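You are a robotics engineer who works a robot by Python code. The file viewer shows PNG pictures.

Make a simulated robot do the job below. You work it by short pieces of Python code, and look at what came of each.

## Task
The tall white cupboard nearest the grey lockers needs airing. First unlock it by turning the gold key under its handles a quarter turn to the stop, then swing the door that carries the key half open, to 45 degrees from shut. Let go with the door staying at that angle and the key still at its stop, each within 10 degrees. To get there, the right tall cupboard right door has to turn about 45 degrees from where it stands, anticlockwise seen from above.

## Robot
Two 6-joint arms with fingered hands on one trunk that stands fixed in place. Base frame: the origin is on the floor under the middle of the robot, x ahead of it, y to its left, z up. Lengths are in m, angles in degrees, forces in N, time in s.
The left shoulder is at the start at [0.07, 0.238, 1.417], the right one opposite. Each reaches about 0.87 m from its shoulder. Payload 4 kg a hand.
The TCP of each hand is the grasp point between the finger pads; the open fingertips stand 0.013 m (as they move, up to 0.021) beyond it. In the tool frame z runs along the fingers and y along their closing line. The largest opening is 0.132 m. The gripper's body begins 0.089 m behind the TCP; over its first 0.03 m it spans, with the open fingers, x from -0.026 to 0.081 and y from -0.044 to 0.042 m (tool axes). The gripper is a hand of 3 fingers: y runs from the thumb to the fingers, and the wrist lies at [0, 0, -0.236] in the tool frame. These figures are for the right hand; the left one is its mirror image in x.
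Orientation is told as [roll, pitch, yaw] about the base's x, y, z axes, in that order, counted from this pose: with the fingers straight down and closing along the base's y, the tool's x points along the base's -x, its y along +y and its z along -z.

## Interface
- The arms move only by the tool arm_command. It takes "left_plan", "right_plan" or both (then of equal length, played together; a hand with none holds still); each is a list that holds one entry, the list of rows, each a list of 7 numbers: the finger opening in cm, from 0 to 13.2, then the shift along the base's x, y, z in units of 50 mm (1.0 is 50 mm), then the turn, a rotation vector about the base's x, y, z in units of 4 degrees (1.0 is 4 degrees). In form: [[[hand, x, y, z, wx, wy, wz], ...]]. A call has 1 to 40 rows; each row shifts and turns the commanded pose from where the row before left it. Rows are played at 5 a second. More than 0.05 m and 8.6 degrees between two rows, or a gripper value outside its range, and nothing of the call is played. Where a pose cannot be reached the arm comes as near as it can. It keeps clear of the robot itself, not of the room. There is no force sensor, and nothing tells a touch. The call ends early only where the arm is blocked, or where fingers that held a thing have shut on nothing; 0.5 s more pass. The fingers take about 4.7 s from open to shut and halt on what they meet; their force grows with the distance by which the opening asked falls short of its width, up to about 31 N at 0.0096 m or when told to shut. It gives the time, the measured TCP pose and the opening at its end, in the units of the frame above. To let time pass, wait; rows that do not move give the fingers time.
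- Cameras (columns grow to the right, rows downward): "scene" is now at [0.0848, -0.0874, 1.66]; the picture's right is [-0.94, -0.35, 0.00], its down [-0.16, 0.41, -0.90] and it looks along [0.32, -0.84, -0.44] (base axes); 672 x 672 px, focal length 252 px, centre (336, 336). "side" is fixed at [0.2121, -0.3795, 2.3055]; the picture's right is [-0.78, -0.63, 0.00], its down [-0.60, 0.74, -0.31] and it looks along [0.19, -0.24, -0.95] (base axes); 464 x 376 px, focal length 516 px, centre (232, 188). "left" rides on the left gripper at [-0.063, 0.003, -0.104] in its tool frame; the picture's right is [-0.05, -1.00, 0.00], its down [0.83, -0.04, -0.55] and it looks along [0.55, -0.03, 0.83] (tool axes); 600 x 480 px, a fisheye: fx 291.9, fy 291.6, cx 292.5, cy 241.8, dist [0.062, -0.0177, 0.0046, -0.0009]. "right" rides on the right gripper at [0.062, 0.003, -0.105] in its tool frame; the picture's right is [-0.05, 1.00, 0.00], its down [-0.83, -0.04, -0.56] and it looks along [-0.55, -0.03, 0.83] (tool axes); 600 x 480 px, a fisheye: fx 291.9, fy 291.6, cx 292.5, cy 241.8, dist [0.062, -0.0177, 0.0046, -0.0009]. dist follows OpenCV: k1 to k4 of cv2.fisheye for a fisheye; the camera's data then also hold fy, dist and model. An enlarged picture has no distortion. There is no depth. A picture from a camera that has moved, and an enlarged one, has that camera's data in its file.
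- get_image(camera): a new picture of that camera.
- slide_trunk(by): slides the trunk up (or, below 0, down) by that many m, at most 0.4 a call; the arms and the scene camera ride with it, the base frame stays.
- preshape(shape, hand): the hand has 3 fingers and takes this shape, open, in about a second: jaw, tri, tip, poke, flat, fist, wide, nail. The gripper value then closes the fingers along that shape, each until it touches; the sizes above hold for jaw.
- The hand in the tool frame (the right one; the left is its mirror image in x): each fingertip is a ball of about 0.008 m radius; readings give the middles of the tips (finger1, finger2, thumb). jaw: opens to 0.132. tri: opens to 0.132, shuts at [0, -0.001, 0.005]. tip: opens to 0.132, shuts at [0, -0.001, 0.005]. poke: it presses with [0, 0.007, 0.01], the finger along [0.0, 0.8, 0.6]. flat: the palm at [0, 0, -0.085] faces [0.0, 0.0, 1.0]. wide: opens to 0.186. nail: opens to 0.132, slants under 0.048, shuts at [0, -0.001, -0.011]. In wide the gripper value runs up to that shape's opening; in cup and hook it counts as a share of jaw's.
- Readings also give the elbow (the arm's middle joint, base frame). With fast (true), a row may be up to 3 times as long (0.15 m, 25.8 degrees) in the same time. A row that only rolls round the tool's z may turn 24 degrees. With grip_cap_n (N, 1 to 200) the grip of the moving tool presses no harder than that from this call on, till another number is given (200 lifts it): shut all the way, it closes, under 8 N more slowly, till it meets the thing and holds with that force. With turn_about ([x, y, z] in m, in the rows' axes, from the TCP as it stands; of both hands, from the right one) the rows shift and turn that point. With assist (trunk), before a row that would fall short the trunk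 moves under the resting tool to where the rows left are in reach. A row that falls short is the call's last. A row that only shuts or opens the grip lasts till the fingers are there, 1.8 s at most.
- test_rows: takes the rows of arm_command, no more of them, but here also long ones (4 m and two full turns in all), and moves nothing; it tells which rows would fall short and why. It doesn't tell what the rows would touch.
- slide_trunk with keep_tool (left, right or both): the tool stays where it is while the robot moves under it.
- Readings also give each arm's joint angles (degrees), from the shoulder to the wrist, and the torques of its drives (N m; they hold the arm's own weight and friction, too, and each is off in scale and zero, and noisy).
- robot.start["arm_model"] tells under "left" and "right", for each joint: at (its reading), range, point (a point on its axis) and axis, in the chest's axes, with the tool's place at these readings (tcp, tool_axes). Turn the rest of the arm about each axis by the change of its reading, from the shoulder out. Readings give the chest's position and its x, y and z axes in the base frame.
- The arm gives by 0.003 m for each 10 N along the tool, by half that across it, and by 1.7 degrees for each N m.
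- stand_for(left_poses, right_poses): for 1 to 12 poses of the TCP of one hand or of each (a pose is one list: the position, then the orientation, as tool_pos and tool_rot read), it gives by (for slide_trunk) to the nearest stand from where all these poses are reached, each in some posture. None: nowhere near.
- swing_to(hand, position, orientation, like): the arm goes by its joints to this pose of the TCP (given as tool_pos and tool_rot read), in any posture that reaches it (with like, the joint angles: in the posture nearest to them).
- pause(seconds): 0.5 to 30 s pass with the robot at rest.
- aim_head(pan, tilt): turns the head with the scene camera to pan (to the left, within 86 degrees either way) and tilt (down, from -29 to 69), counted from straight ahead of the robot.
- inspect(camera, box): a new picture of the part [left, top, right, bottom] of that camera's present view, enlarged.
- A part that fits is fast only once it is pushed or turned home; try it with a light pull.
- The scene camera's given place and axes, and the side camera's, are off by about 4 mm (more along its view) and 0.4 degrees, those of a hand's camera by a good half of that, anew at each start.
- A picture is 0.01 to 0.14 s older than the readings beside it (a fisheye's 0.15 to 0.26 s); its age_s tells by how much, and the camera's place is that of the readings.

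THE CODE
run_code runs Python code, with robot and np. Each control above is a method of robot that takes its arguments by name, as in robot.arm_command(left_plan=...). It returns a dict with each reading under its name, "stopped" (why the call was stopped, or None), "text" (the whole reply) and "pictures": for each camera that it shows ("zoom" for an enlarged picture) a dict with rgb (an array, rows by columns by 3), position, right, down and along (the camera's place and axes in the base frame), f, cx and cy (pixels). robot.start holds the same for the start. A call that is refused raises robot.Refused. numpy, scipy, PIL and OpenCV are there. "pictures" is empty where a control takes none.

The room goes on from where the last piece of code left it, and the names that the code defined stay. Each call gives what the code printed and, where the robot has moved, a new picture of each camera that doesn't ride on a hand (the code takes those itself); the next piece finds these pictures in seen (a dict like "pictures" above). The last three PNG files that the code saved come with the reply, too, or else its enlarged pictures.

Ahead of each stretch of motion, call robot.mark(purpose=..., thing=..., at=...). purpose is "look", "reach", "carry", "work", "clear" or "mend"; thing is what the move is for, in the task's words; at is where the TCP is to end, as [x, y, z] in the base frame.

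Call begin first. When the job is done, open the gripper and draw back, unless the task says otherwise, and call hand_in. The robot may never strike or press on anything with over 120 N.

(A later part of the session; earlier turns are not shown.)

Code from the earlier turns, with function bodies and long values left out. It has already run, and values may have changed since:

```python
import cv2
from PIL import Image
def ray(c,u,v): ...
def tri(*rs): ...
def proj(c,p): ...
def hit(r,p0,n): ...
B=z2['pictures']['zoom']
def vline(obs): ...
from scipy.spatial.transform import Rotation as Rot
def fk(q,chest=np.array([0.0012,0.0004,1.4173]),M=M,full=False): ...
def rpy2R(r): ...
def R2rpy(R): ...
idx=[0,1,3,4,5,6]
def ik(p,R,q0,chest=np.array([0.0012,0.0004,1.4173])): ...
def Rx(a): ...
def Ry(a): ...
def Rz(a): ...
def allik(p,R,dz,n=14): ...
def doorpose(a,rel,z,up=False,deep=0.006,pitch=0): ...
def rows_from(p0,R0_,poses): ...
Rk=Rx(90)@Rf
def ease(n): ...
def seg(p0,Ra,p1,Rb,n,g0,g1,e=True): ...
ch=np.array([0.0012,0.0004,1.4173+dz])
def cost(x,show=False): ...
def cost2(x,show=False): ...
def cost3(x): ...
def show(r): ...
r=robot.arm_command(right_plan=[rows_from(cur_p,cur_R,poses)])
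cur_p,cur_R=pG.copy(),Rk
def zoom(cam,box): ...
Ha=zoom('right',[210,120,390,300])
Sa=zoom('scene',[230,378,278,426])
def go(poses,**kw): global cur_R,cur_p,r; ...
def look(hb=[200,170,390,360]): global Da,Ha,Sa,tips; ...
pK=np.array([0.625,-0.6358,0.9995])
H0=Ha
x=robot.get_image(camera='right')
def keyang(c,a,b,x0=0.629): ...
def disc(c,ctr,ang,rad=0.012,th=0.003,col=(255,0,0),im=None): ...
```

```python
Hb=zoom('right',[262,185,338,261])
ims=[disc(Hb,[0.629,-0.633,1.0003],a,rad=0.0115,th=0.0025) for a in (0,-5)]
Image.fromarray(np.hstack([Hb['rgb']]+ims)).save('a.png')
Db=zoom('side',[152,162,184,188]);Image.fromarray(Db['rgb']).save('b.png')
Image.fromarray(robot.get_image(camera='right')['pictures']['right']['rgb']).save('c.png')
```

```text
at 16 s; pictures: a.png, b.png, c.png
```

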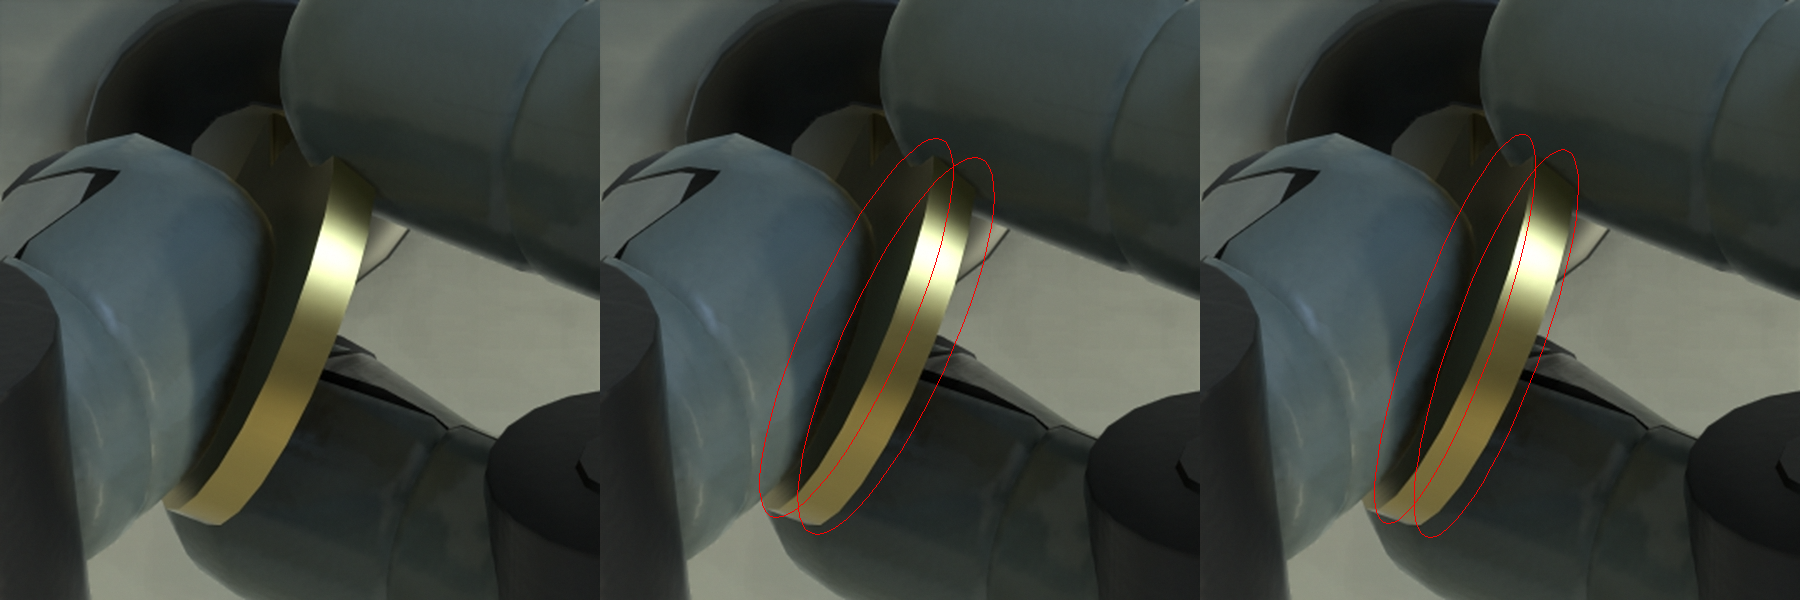

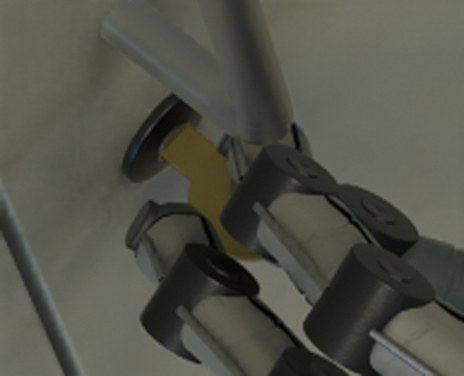

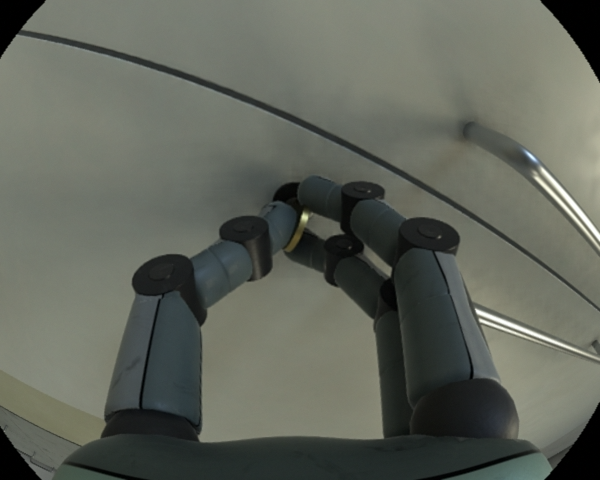

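```python
pK=np.array([0.6242,-0.6358,0.9995]);off=np.array([0.002,0,0])
def kp(a,g=0): 
    R=Rx(a)@Rk
    return (g,pK+R@off,R)
robot.mark(purpose="mend",thing="gold key",at=list(map(float,kp(0)[1])))
go([(1.3,cur_p,cur_R)]+[kp(a,1.3) for a in (-24,-14,-4,2)])
look([230,160,360,290])
```

```text
stopped None
time_s 18.1
right_tool_pos [0.6239, -0.6323, 0.9991]
right_tool_rot [90.1, 2.0, -90.1]
right_grip_width 0.0129
right_fingertips [[0.012, 0.0152, 0.0047], [-0.0124, 0.0136, 0.005], [-0.0007, -0.0155, 0.0042]]
right_joint angles [19.1, 41.0, 0.0, 33.0, -17.8, 43.8, 54.5]
right_joint torques [10.26, 8.52, 0.36, 3.6, 0.51, 0.41, -0.06]
chest position [0.0033, -0.0005, 1.3719]
tips [array([ 0.6286, -0.6208,  1.0147]), array([ 0.6289, -0.6452,  1.0123]), array([ 0.6281, -0.6325,  0.9836])]
at 18 s; pictures: scene, side, 052_zoom.png, 053_zoom.png, 054_zoom.png
```

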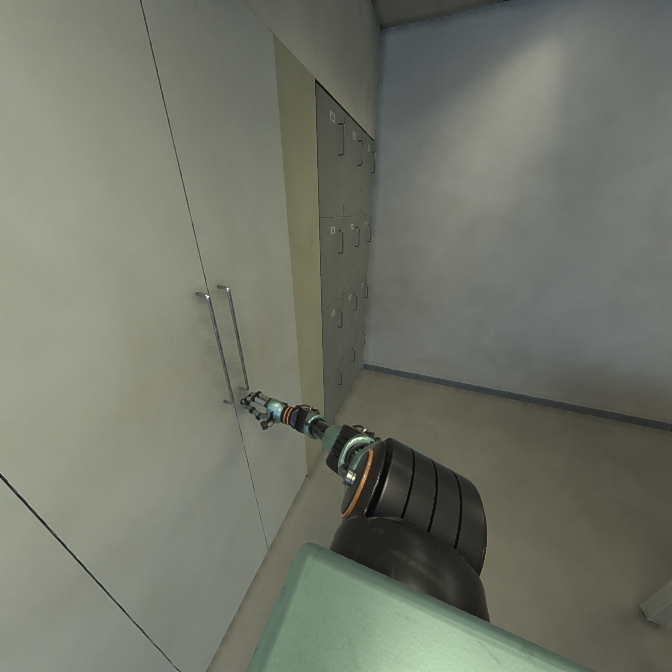

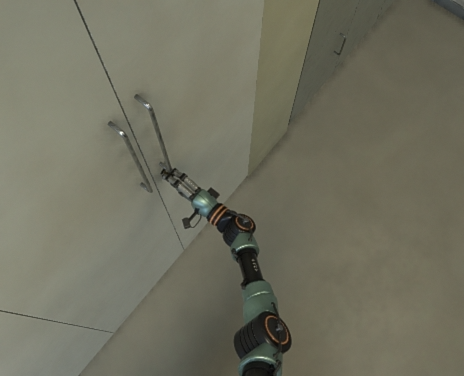

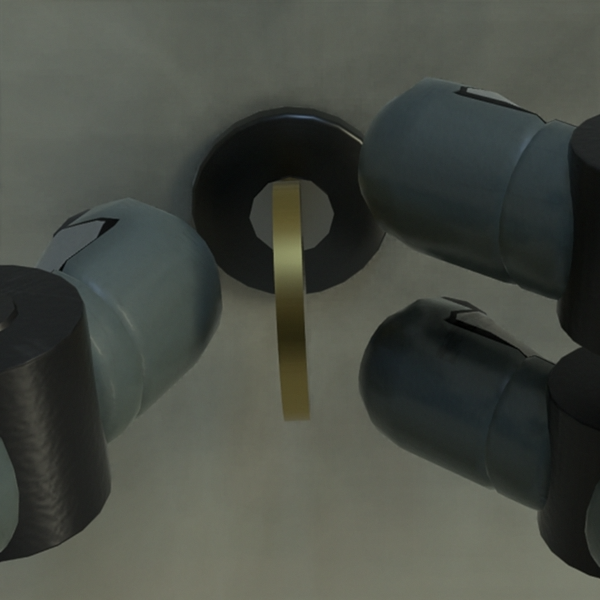

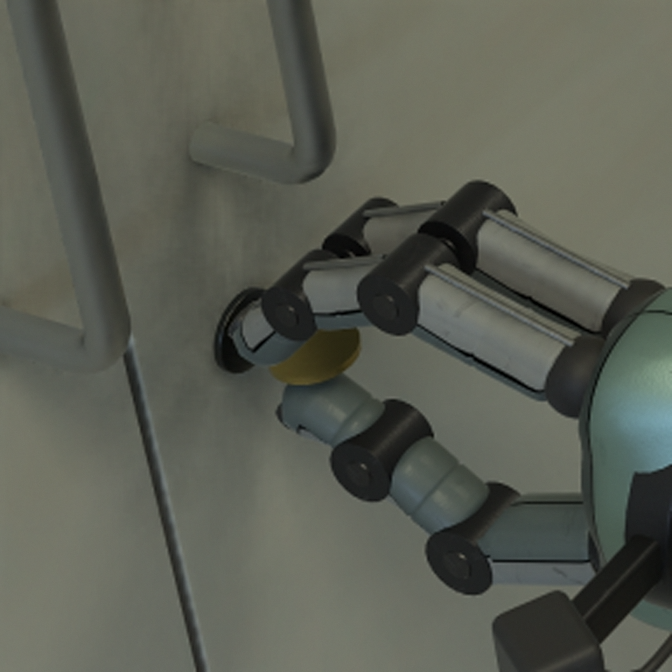

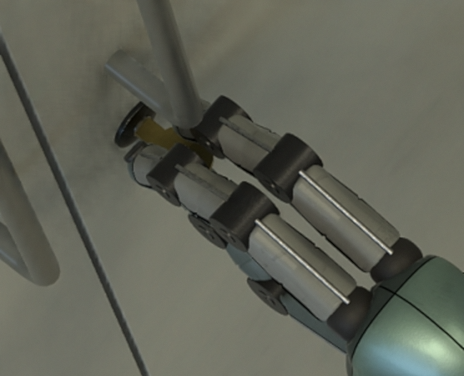

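```python
print(keyang(Ha,(286,181),(297,420)))
off=np.array([0.001,0,0])
robot.mark(purpose="work",thing="gold key",at=list(map(float,kp(90)[1])))
go([kp(3),kp(3),kp(3)]+[kp(a) for a in (7,13,19,25,30)])
look([230,160,360,290])
```

```text
(np.float64(2.7371626884761415), array([ 0.629 , -0.6332,  0.9992]))
stopped None
time_s 20.0
right_tool_pos [0.6251, -0.6345, 1.0001]
right_tool_rot [89.9, 29.9, -90.3]
right_grip_width 0.0001
right_fingertips [[0.0115, 0.0057, 0.0039], [-0.012, 0.0085, 0.0049], [0.0003, -0.0062, 0.0032]]
right_joint angles [19.3, 41.0, 0.0, 32.9, -17.9, 43.5, 82.5]
right_joint torques [11.69, 9.28, 0.41, 4.2, 0.71, 0.46, -0.02]
chest position [0.0038, -0.0007, 1.3718]
tips [array([ 0.629 , -0.6274,  1.0108]), array([ 0.6299, -0.6492,  1.0015]), array([ 0.6283, -0.6312,  0.9949])]
at 20 s; pictures: scene, side, 057_zoom.png, 058_zoom.png, 059_zoom.png
```

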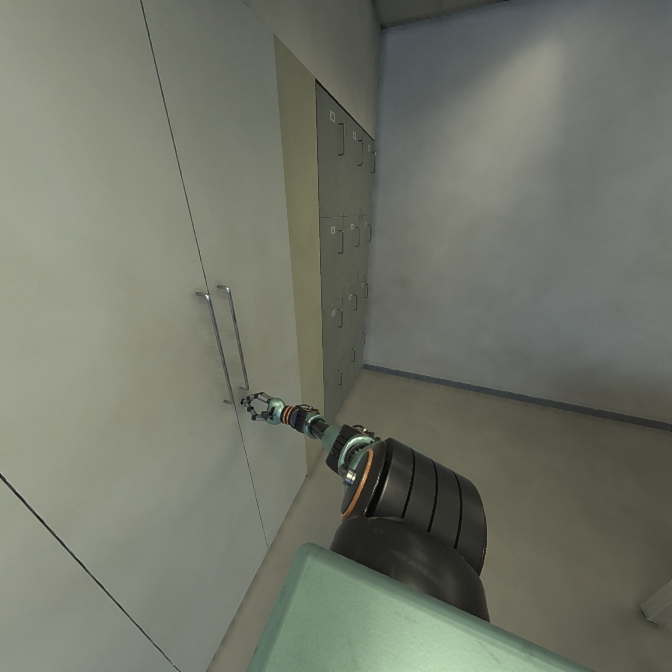

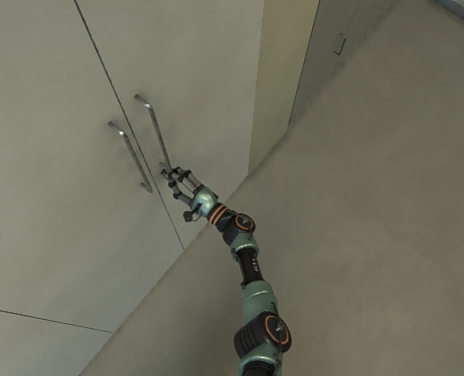

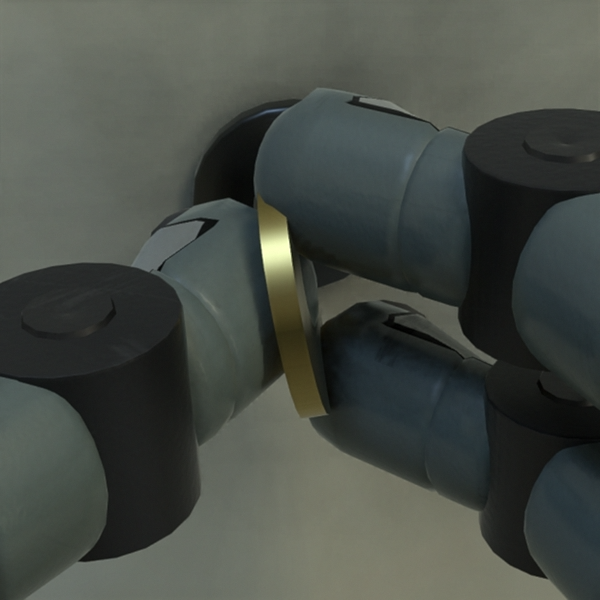

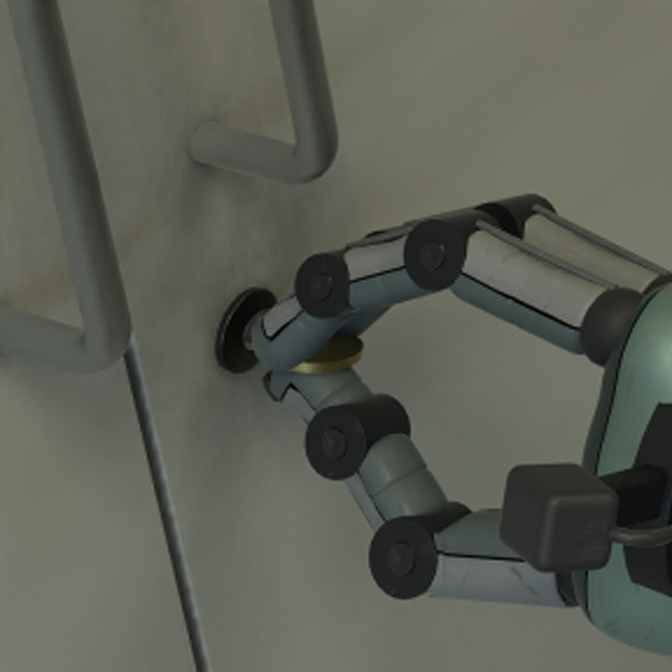

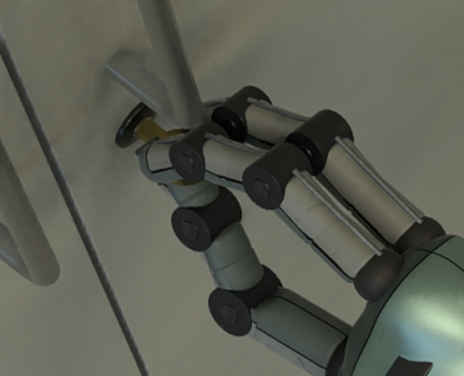

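```python
print(keyang(Ha,(268,198),(316,416)))
go([kp(a) for a in (35,42,49,56,63,70,77,84,90,95,99,102)])
look([230,160,360,290])
```

```text
(np.float64(22.08276902282213), array([ 0.629 , -0.6342,  0.9994]))
stopped None
time_s 22.8
right_tool_pos [0.6252, -0.6345, 1.0004]
right_tool_rot [-88.8, 77.9, 91.3]
right_grip_width 0.0001
right_fingertips [[0.0122, 0.0044, 0.0032], [-0.012, 0.0085, 0.0049], [0.0, -0.0063, 0.0038]]
right_joint angles [19.9, 41.1, 0.0, 31.9, -19.1, 44.5, 155.3]
right_joint torques [12.33, 11.29, 0.37, 4.32, 1.13, 0.22, 0.01]
chest position [0.0032, -0.0003, 1.3705]
tips [array([ 0.6285, -0.6414,  1.0114]), array([ 0.6301, -0.6403,  0.9869]), array([ 0.629 , -0.6283,  1.0017])]
at 23 s; pictures: scene, side, 062_zoom.png, 063_zoom.png, 064_zoom.png
```

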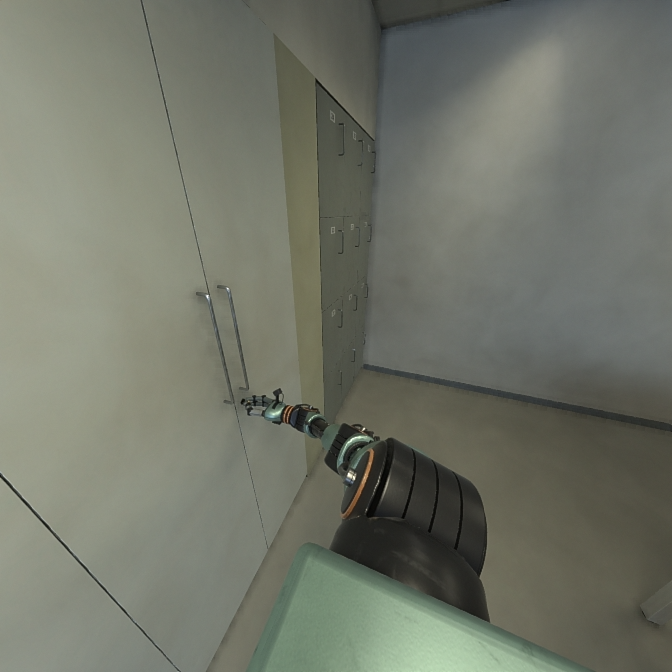

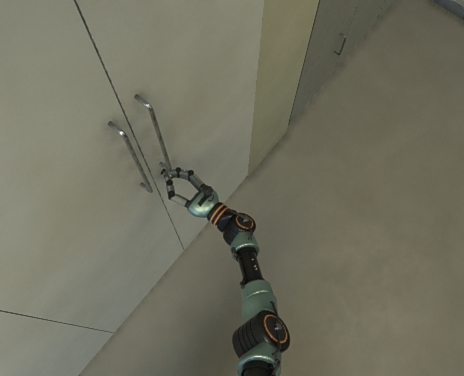

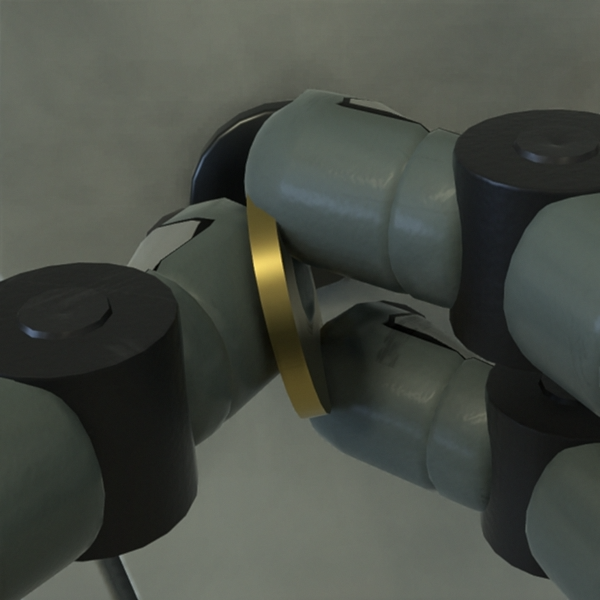

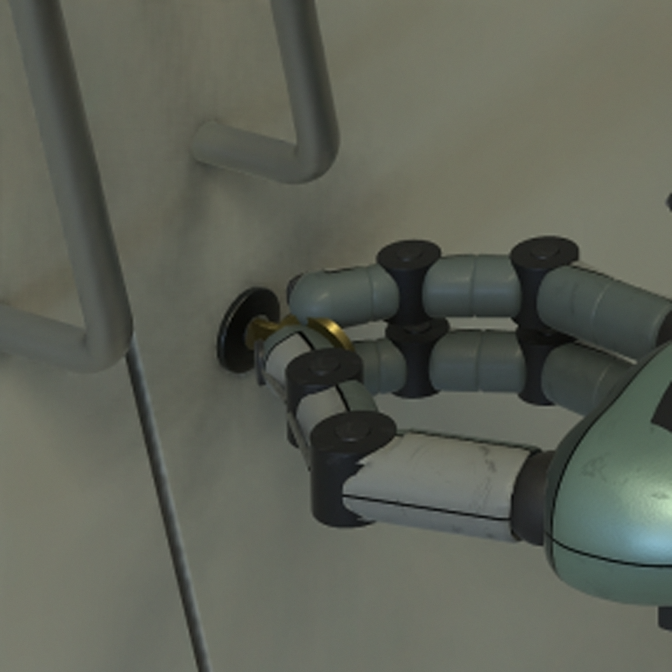

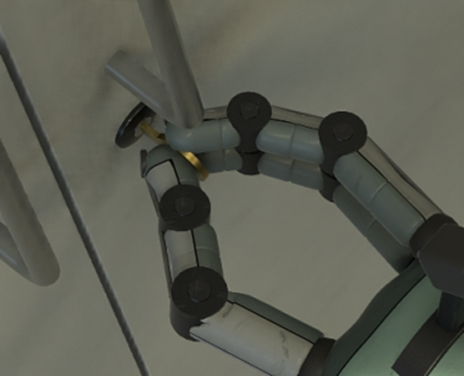

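```python
print(keyang(Ha,(258,200),(316,416)))
H=np.array([0.655,-1.047]);bar=np.array([0.6145,-0.6355]);zH=1.118
def yawof(a): return float(np.interp(a,[0,5,10,15,20,25,30,35,40,45,50],[0,4.5,8.5,11.5,13,13.5,13,12,10.5,9,7]))
def dp(a,g=0,back=0):
    p,R=doorpose(a,yawof(a)-a,zH,up=True,deep=0.004-back,pitch=-4)
    return (g,p,R)
_,pH,RH=dp(0)
print(pH,RH)
toH=seg(cur_p,cur_R,pH,RH,9,3.6,3.2)
arc=[dp(a) for a in np.arange(3,46,3)]
back=[dp(45,2.6,b) for b in (0.02,0.05,0.08,0.1)]
q=np.array(r['right_joint angles'])
for g,p,R in toH[::3]+arc[::2]+back:
    q,e=ik(p,R,q,ch);print(p,q.round(0),round(e,4))
print(robot.test_rows(right_plan=[rows_from(cur_p,cur_R,toH+arc+back)])['text'])
```

```text
(np.float64(92.01930028983702), array([ 0.629 , -0.633 ,  0.9985]))
[ 0.6185 -0.6355  1.1183] [[-0.0698 -0.      0.9976]
 [ 0.     -1.      0.    ]
 [ 0.9976  0.      0.0698]]
[ 0.624  -0.636   1.0045] [ 21.  41.   0.  30. -19.  45. 155.] 0.0
[ 0.6218 -0.6358  1.0496] [ 12.  46.   0.  47. -12.  36. 152.] 0.0
[ 0.6192 -0.6356  1.1034] [  5.  52.   0.  60.  -3.  29. 146.] 0.0
[ 0.597  -0.638   1.1183] [ -1.  57.   0.  63.   5.  32. 143.] 0.0
[ 0.5546 -0.6464  1.1183] [-10.  63.   0.  62.  13.  42. 142.] 0.0
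[ 0.5133 -0.6592  1.1183] [-18.  68.   0.  59.  20.  52. 141.] 0.0
[ 0.4736 -0.6764  1.1183] [-26.  71.   0.  56.  27.  60. 140.] 0.0
[ 0.436  -0.6978  1.1183] [-32.  73.   0.  52.  31.  68. 140.] 0.0
[ 0.4008 -0.7231  1.1183] [-33.  72.   0.  45.  31.  74. 142.] 0.0
[ 0.3685 -0.7519  1.1183] [-27.  69.   0.  35.  25.  79. 147.] 0.0
[ 0.3393 -0.784   1.1183] [ -5.  65.   0.  11.   4.  91. 155.] 0.0048
[ 0.3196 -0.7872  1.1169] [ -9.  66.   0.  11.   8.  92. 155.] 0.0068
[ 0.2901 -0.7918  1.1148] [-16.  66.   0.  11.  14.  94. 154.] 0.0108
[ 0.2605 -0.7965  1.1127] [-22.  65.   0.  11.  19.  97. 154.] 0.0159
[ 0.2408 -0.7996  1.1113] [-25.  65.   0.  11.  22.  98. 153.] 0.0198
right hand would fall short: row 24, 25, 26, 27, 28 (row 24: the arm is stretched; short by 0.005 m and 0.0 degrees; the last pose is in reach with the trunk moved by -0.45 m; with assist the robot looks for a place from which the rows are in reach)
right fingertips at the last pose, as now bent (base frame): [[0.245, -0.803, 1.124], [0.248, -0.806, 1.1], [0.243, -0.792, 1.112]]
at 23 s; pictures: scene, side
```

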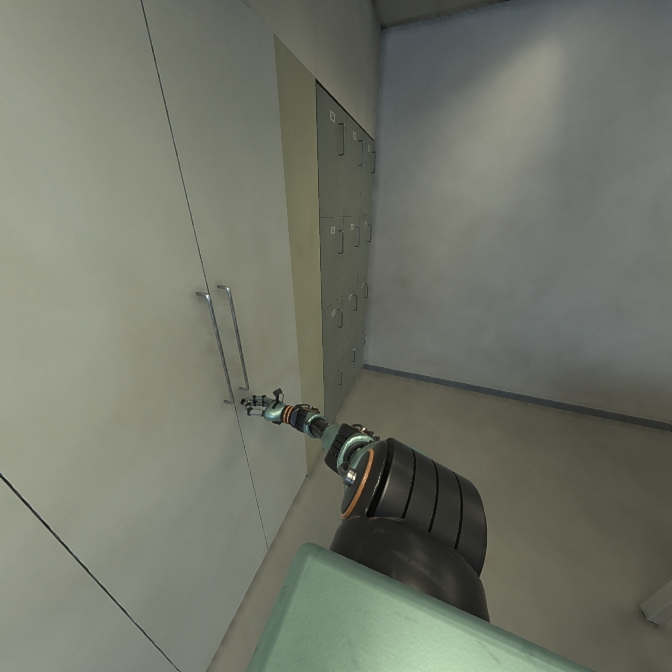

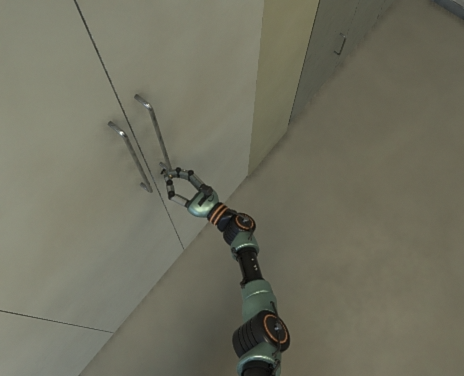

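```python
def dp(a,g=0,back=0):
    p,R=doorpose(a,yawof(a)-a,zH,up=True,deep=0.004-back,pitch=0)
    return (g,p,R)
for zH,prof in [(1.118,[0,5,9.5,13,15,15.5,14.5,12.5,9.5,6,2]),(1.13,[0,5,10,14,17,18,17,15,11.5,7,3])]:
    yawof=lambda a:float(np.interp(a,np.arange(0,51,5),prof))
    _,pH,RH=dp(0)
    toH=seg(cur_p,cur_R,pH,RH,9,3.6,3.2)
    arc=[dp(a) for a in np.arange(3,46,3)]
    back=[dp(45,2.6,b) for b in (0.02,0.04)]
    back+=[(2.6,back[-1][1]+np.array([-0.06,0.01,-0.01]),back[-1][2])]
    q=np.array(r['right_joint angles'])
    for g,p,R in arc[::2]+back:
        q,e=ik(p,R,q,ch);print(p,q.round(0),round(e,4))
    print(robot.test_rows(right_plan=[rows_from(cur_p,cur_R,toH+arc+back)])['text'])
```

```text
[ 0.597 -0.638  1.118] [ -3.  60.   0.  66.   3.  28. 148.] 0.0
[ 0.5546 -0.6463  1.118 ] [-13.  66.   0.  64.  12.  40. 145.] 0.0
[ 0.5133 -0.6591  1.118 ] [-20.  71.   0.  60.  19.  51. 144.] 0.0
[ 0.4736 -0.6763  1.118 ] [-28.  74.   0.  56.  25.  60. 143.] 0.0
[ 0.436  -0.6977  1.118 ] [-36.  76.   0.  52.  32.  67. 141.] 0.0
[ 0.4008 -0.723   1.118 ] [-41.  77.   0.  48.  36.  73. 141.] 0.0
[ 0.3685 -0.752   1.118 ] [-41.  75.   0.  42.  37.  76. 143.] 0.0
[ 0.3394 -0.7842  1.118 ] [-35.  72.   0.  33.  31.  78. 148.] 0.0
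[ 0.3195 -0.7863  1.118 ] [-38.  72.   0.  32.  34.  81. 147.] 0.0
[ 0.2996 -0.7884  1.118 ] [-40.  71.   0.  30.  35.  84. 147.] 0.0
[ 0.2396 -0.7784  1.108 ] [-52.  69.   0.  31.  44.  90. 143.] 0.0
every row is in reach
right fingertips at the last pose, as now bent (base frame): [[0.244, -0.781, 1.12], [0.246, -0.785, 1.096], [0.242, -0.77, 1.108]]
[ 0.597 -0.638  1.13 ] [ -5.  62.   0.  68.   6.  27. 146.] 0.0
[ 0.5546 -0.6463  1.13  ] [-15.  69.   0.  66.  16.  39. 144.] 0.0
[ 0.5133 -0.659   1.13  ] [-23.  73.   0.  61.  21.  52. 144.] 0.0
[ 0.4735 -0.6762  1.13  ] [-28.  76.   0.  55.  24.  62. 145.] 0.0
[ 0.4359 -0.6975  1.13  ] [-34.  77.   0.  50.  28.  70. 144.] 0.0
[ 0.4008 -0.7229  1.13  ] [-38.  77.   0.  45.  32.  75. 144.] 0.0
[ 0.3685 -0.7518  1.13  ] [-40.  76.   0.  40.  35.  78. 146.] 0.0
[ 0.3394 -0.7842  1.13  ] [-39.  74.   0.  34.  35.  79. 148.] 0.0
[ 0.3195 -0.7866  1.13  ] [-42.  73.   0.  32.  37.  82. 147.] 0.0
[ 0.2997 -0.7891  1.13  ] [-43.  73.   0.  30.  38.  85. 148.] 0.0
[ 0.2397 -0.7791  1.12  ] [-56.  71.   0.  32.  47.  91. 144.] 0.0
every row is in reach
right fingertips at the last pose, as now bent (base frame): [[0.244, -0.782, 1.132], [0.246, -0.786, 1.108], [0.242, -0.771, 1.12]]
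at 23 s; pictures: scene, side
```

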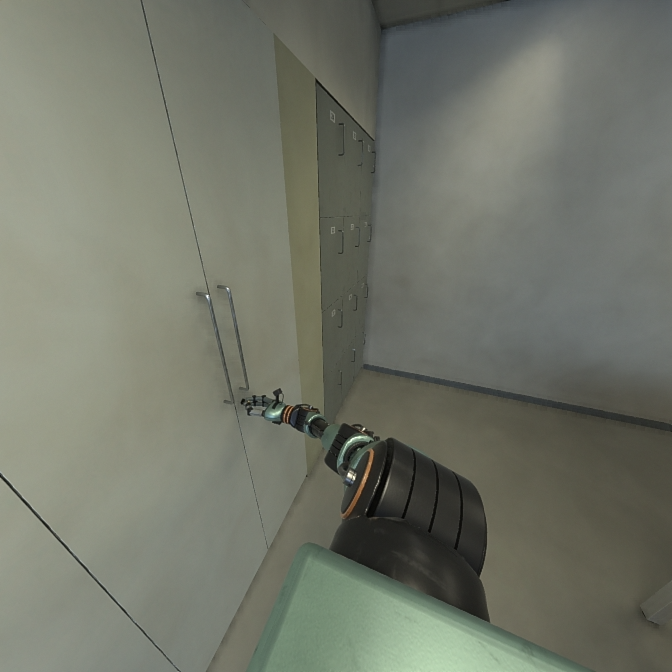

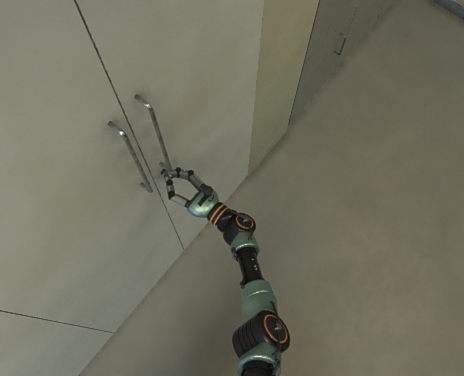

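```python
zH=1.118;prof=[0,5,9.5,13,15,15.5,14.5,12.5,9.5,6,2]
_,pH,RH=dp(0)
robot.mark(purpose="clear",thing="gold key",at=list(map(float,cur_p)))
go([(3.6,cur_p,cur_R)])
look([230,160,360,290])
```

```text
stopped None
time_s 24.2
right_tool_pos [0.6237, -0.6346, 1.0011]
right_tool_rot [-89.0, 78.0, 91.2]
right_grip_width 0.0359
right_fingertips [[0.012, 0.0254, 0.0051], [-0.0115, 0.0264, 0.005], [0.0005, -0.0267, 0.0043]]
right_joint angles [20.1, 41.2, 0.0, 31.7, -19.1, 44.6, 155.3]
right_joint torques [10.24, 8.46, 0.38, 3.84, 0.46, 0.32, -0.09]
chest position [0.0031, -0.0008, 1.3705]
tips [array([ 0.6289, -0.6619,  1.0075]), array([ 0.6287, -0.658 ,  0.9843]), array([ 0.6279, -0.6086,  1.0071])]
at 24 s; pictures: scene, side, 072_zoom.png, 073_zoom.png, 074_zoom.png
```

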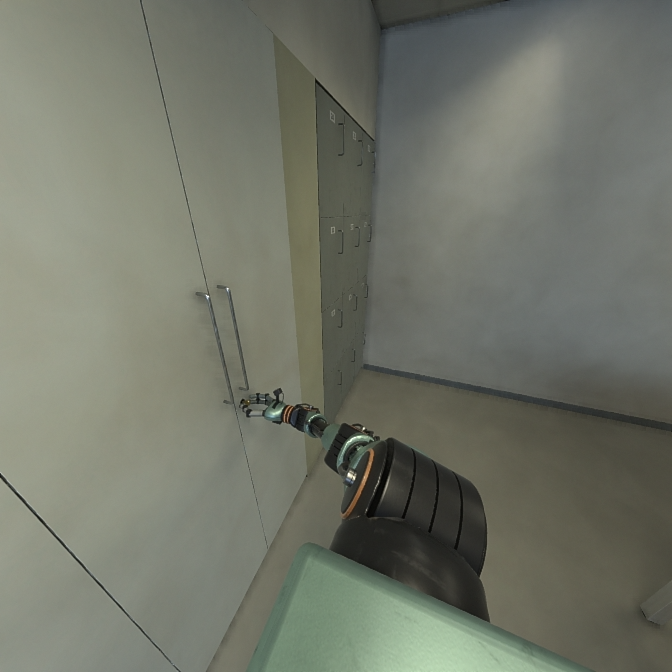

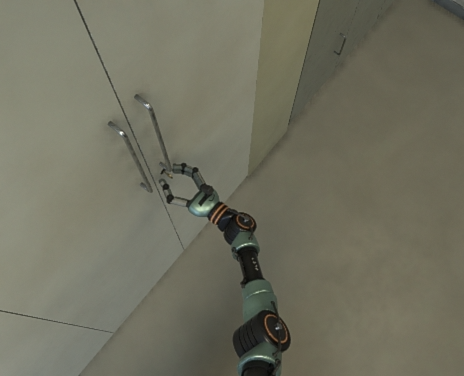

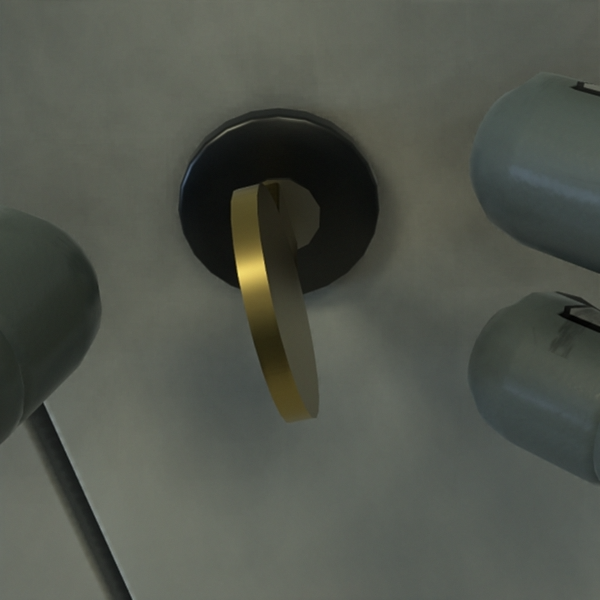

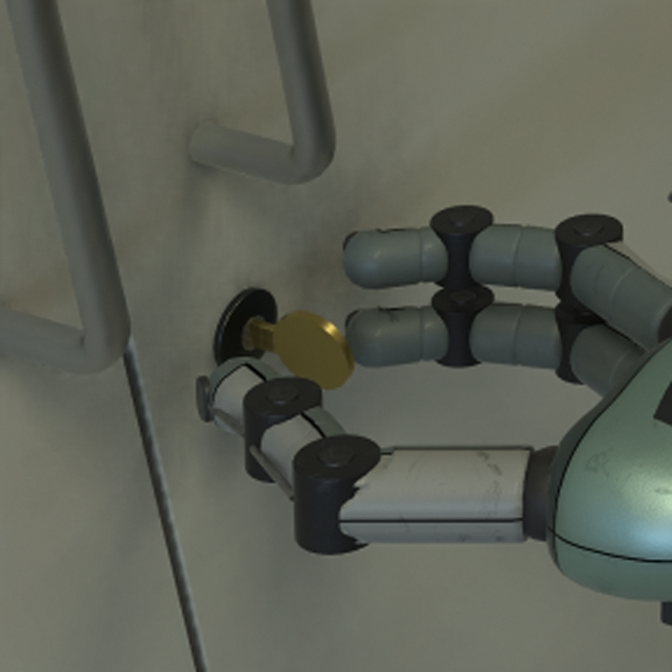

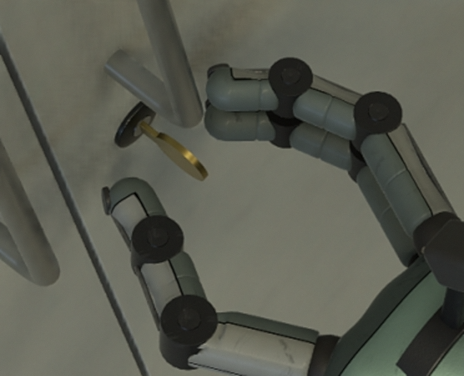

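```python
print(keyang(Ha,(250,186),(302,420)))
robot.mark(purpose="reach",thing="handle of the door that carries the key",at=list(map(float,pH)))
go(seg(cur_p,cur_R,pH,RH,8,3.6,3.6))
Ha=zoom('right',[190,100,400,400]);Sa=zoom('scene',[215,355,275,415]);Da=zoom('side',[135,135,207,195])
for z in (1.08,1.118,1.16): print(proj(Ha,[0.6145,-0.6345,z]),proj(Sa,[0.6145,-0.6345,z]),proj(Da,[0.6145,-0.6345,z]))
```

```text
(np.float64(94.49764816845085), array([ 0.629 , -0.6326,  0.9979]))
stopped None
time_s 26.3
right_tool_pos [0.6183, -0.6344, 1.1191]
right_tool_rot [32.2, 89.5, -147.7]
right_grip_width 0.0359
right_fingertips [[0.0125, 0.0267, 0.0048], [-0.0115, 0.0264, 0.005], [0.0005, -0.0267, 0.0043]]
right_joint angles [0.4, 57.5, 0.0, 67.3, -1.7, 22.4, 148.8]
right_joint torques [9.04, 10.19, 0.31, 2.37, 0.23, 0.34, -0.09]
chest position [0.0028, -0.001, 1.3705]
[306.7215 384.6464] [367.1728 345.8171] [234.5615 199.3362]
[301.1271 264.858 ] [347.7378 243.353 ] [223.7353 165.8146]
[291.9791  68.9791] [325.3404 125.2707] [211.0279 126.4683]
at 26 s; pictures: scene, side, 077_zoom.png, 078_zoom.png, 079_zoom.png
```

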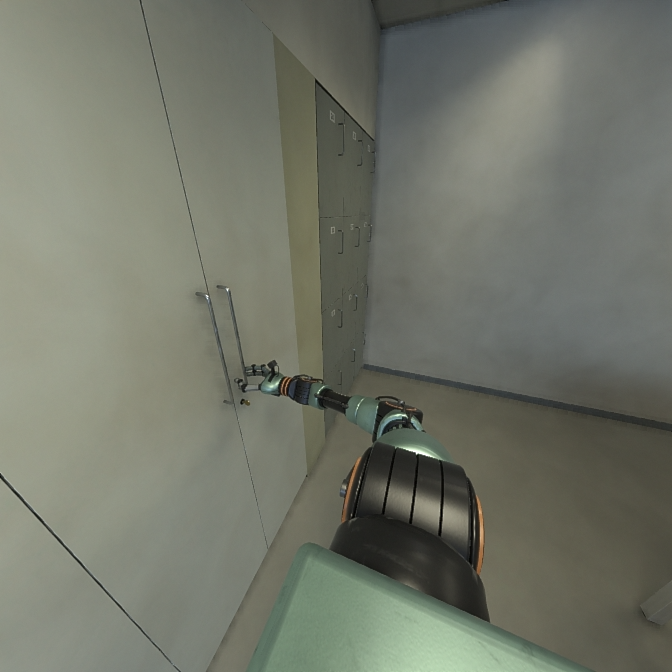

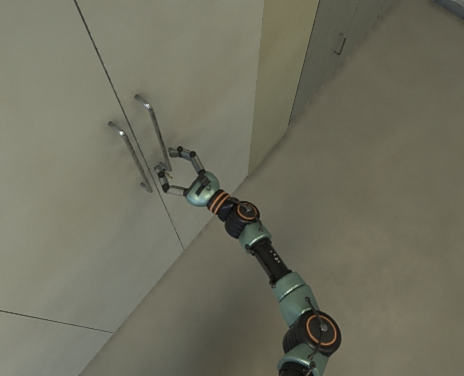

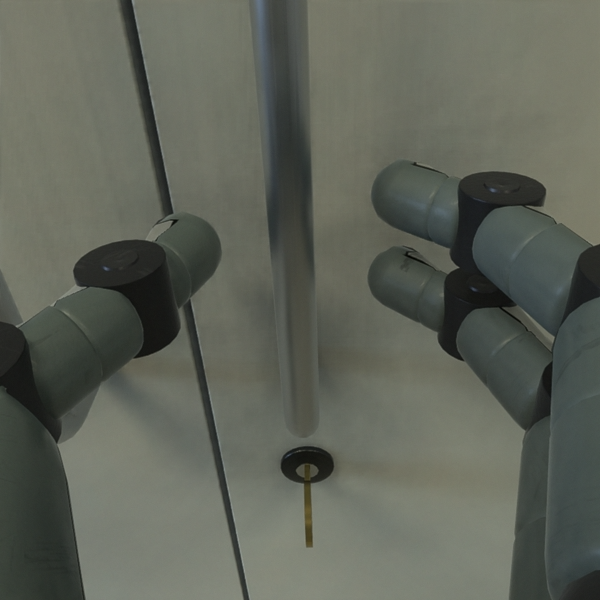

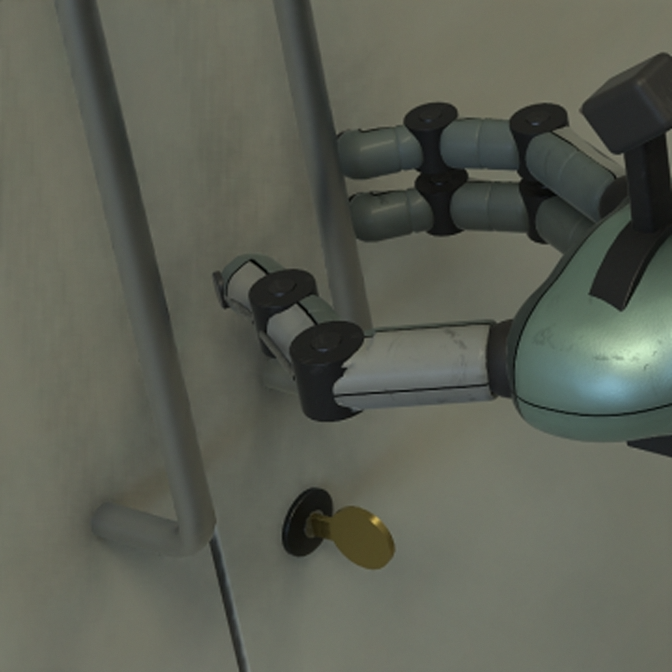

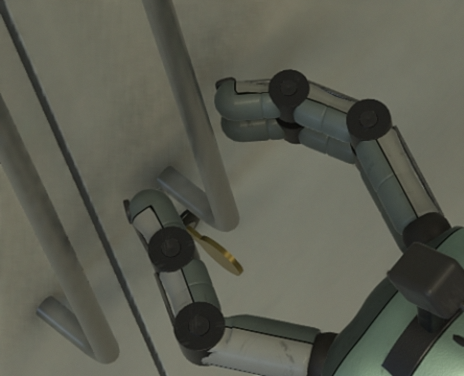

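```python
print(keyang(Ha,(308,490),(309.5,547)))
go([(0,cur_p,cur_R)],grip_cap_n=22)
Hg=zoom('right',[190,100,400,400]);rg=r
robot.mark(purpose="work",thing="door that carries the key",at=list(map(float,dp(45)[1])))
go([dp(a) for a in (0.4,1,1.8,2.8,4)])
Ha=zoom('right',[190,100,400,400]);Da=zoom('side',[100,80,240,200])
```

```text
(np.float64(90.92242265573549), array([ 0.629 , -0.6327,  0.992 ]))
stopped None
time_s 28.2
right_tool_pos [0.6203, -0.6322, 1.1168]
right_tool_rot [33.1, 89.4, -146.7]
right_grip_width 0.0
right_fingertips [[0.0114, 0.0037, 0.0036], [-0.0124, 0.0049, 0.004], [-0.0004, -0.0068, 0.003]]
right_joint angles [0.5, 57.4, 0.0, 67.3, -1.9, 22.4, 148.9]
right_joint torques [8.17, 10.92, 0.38, 1.33, 0.35, -0.16, -0.07]
chest position [0.0035, -0.0006, 1.3705]
stopped None
time_s 29.7
right_tool_pos [0.6155, -0.631, 1.1184]
right_tool_rot [-17.9, 89.6, 166.5]
right_grip_width 0.0
right_fingertips [[0.0118, 0.0067, 0.0064], [-0.0119, 0.0065, 0.0067], [-0.0003, -0.005, 0.0035]]
right_joint angles [-5.0, 62.0, 0.0, 67.9, 6.0, 28.5, 146.6]
right_joint torques [-6.31, 11.63, 0.31, -7.77, 0.76, 0.52, -0.12]
chest position [0.0201, -0.0, 1.3713]
at 30 s; pictures: scene, side, 082_zoom.png, 084_zoom.png, 085_zoom.png
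```

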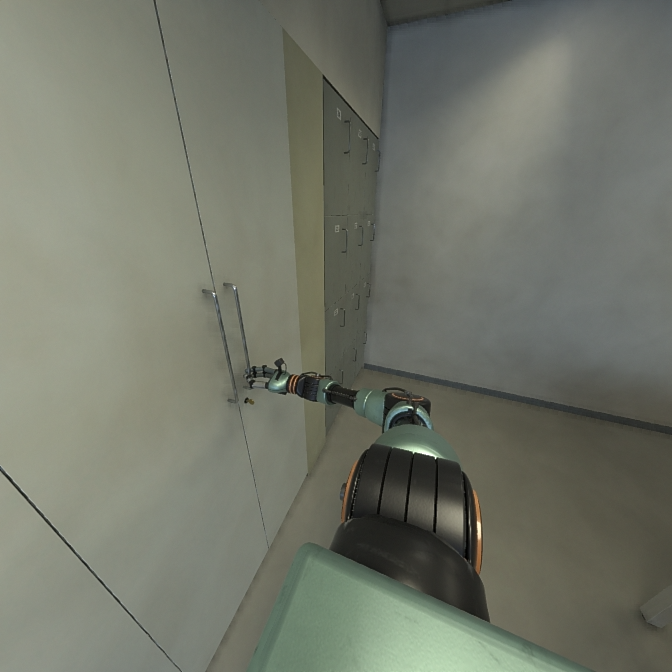

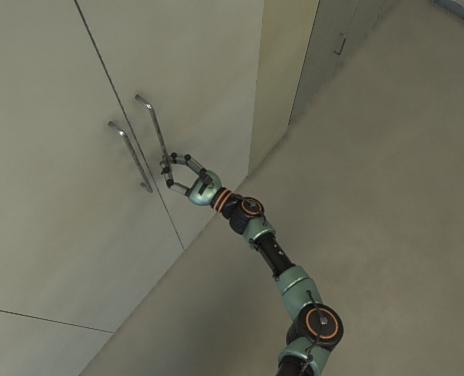

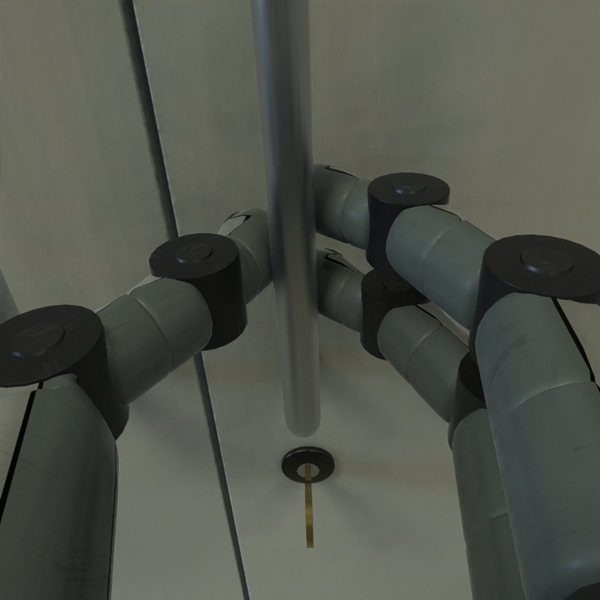

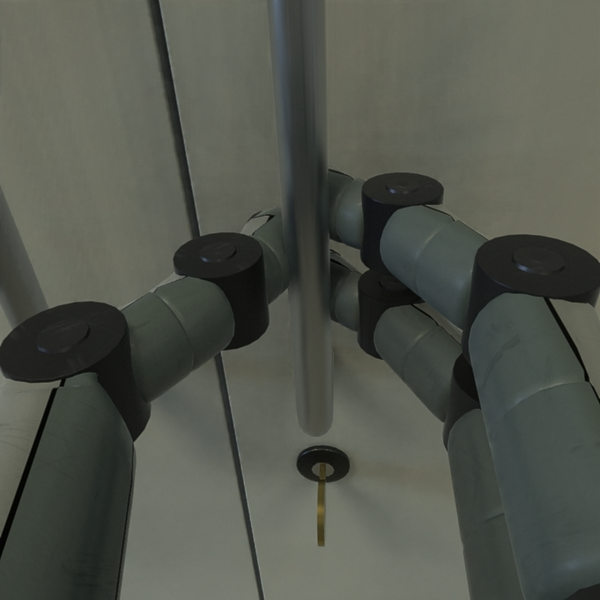

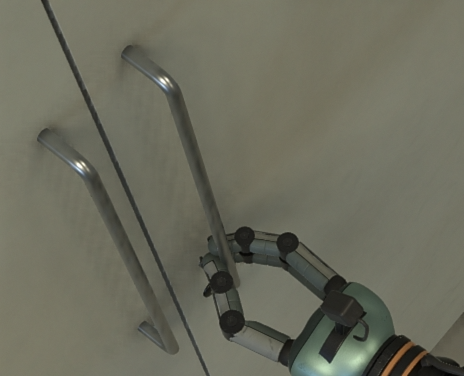

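```python
print(r['text'])
def jac(q):
    J=np.zeros((6,6));p0,Ra=fk(q,ch)
    for k,i in enumerate(idx):
        qq=np.array(q,float);qq[i]+=0.01;p,R=fk(qq,ch)
        J[:3,k]=(p-p0)/np.radians(0.01);J[3:,k]=Rot.from_matrix(R@Ra.T).as_rotvec()/np.radians(0.01)
    return J
def force(r,base):
    J=jac(r['right_joint angles']);dt=(np.array(r['right_joint torques'])-np.array(base))[idx]
    F=np.linalg.lstsq(J[:3].T,dt,rcond=None)[0]
    return F,dt-J[:3].T@F
base=[8.0,10.4,0.31,2.4,0.35,0.3,-0.09]
print('force by hand',force(r,base))
Hb=zoom('right',[275,305,335,385]);print(Hb['position'],Hb['f'])
Sb=zoom('scene',[230,382,270,422]);Db=zoom('side',[90,80,210,200])
```

```text
time_s: 29.7
left_tool_pos: [0.3258, 0.3239, 1.2105]
left_tool_rot: [0.2, 0.6, -0.1]
left_grip_width: 0.1317
left_shape: jaw
left_fingertips: [[-0.0119, 0.0747, 0.0054], [0.0119, 0.0741, 0.0045], [-0.0003, -0.0749, 0.0043]]
left_joint angles: [11.3, 111.2, 0.0, 142.0, -68.1, 80.7, -42.1]
left_joint torques: [4.81, 8.47, -0.3, -2.15, 0.09, 0.13, 0.08]
left_elbow: [0.0778, 0.5363, 1.4896]
right_tool_pos: [0.6155, -0.631, 1.1184]
right_tool_rot: [-17.9, 89.6, 166.5]
right_grip_width: 0.0
right_shape: jaw
right_fingertips: [[0.0118, 0.0067, 0.0064], [-0.0119, 0.0065, 0.0067], [-0.0003, -0.005, 0.0035]]
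right_joint angles: [-5.0, 62.0, 0.0, 67.9, 6.0, 28.5, 146.6]
right_joint torques: [-6.31, 11.63, 0.31, -7.77, 0.76, 0.52, -0.12]
right_elbow: [0.0878, -0.52, 1.2183]
right joints allow a turn about the tool's z of: [20.0, -310.0]
trunk travel left (down, up): [-0.818, 0.122]
chest position: [0.0201, -0.0, 1.3713]
chest axes: [[0.9999, 0.0027, -0.0154], [-0.0027, 1.0, -0.0001], [0.0154, 0.0001, 0.9999]]
head pan, tilt: [-69.3, 26.1]
force by hand (array([-69.3127,  -4.7134,   5.5126]), array([-0.3815,  0.4866,  0.4718, -0.1485, -0.6543, -0.0299]))
[ 0.5118 -0.6416  1.1813] 1935.1
at 30 s; pictures: 087_zoom.png, 088_zoom.png, 089_zoom.png
```

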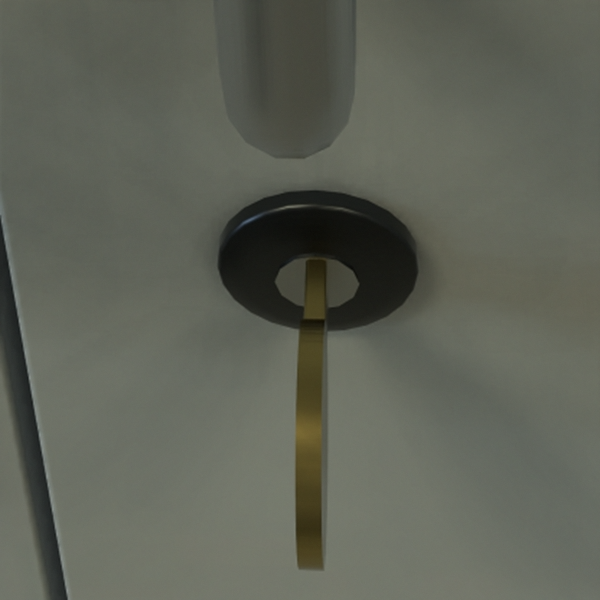

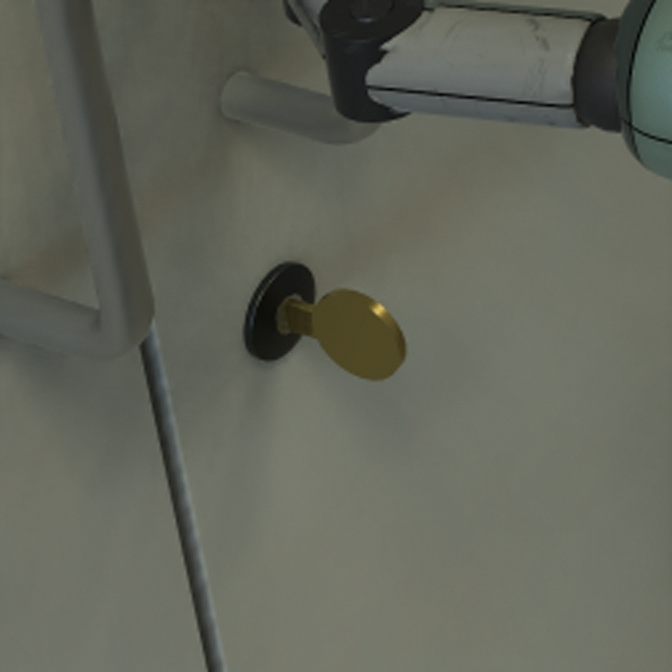

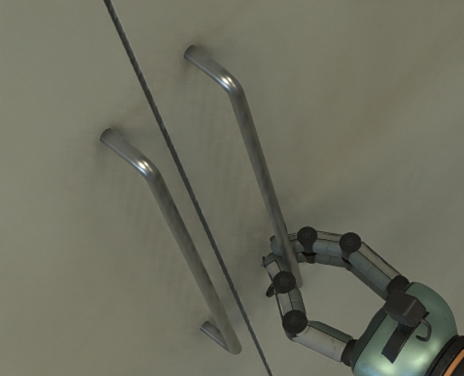

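```python
Hload=Hb;Dload=Db
robot.mark(purpose="mend",thing="door that carries the key",at=list(map(float,dp(0.2)[1])))
go([dp(a) for a in (3,1.8,0.8,0.2)])
print('force by hand',force(r,base))
Hb=zoom('right',[275,305,335,385]);Db=zoom('side',[90,80,210,200])
Image.fromarray(np.hstack([cv2.resize(x['rgb'][20:200,90:270],(540,540),interpolation=cv2.INTER_CUBIC) for x in (B,Dload,Db)])).save('a.png')
Image.fromarray(Hb['rgb']).save('b.png')
im=Image.open('072_zoom.png');print(im.info)
```

```text
stopped None
time_s 31.0
right_tool_pos [0.6199, -0.6316, 1.1193]
right_tool_rot [27.7, 89.8, -151.9]
right_grip_width 0.0
right_fingertips [[0.0119, 0.0046, 0.0036], [-0.0115, 0.0045, 0.0043], [-0.0001, -0.0035, 0.0034]]
right_joint angles [0.8, 57.2, 0.0, 67.2, -2.5, 22.7, 149.4]
right_joint torques [6.81, 11.79, 0.33, 0.65, 0.52, -0.18, -0.06]
chest position [0.0039, 0.0015, 1.371]
force by hand (array([-7.8932, -2.6059,  1.5327]), array([-0.0577,  0.0665,  0.1003, -0.0682, -0.1446,  0.03  ]))
Traceback (most recent call last):
  File "code33", line 9, in <module>
    im=Image.open('072_zoom.png');print(im.info)
FileNotFoundError: [Errno 2] No such file or directory: '072_zoom.png'
at 31 s; pictures: scene, side, a.png, b.png
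```

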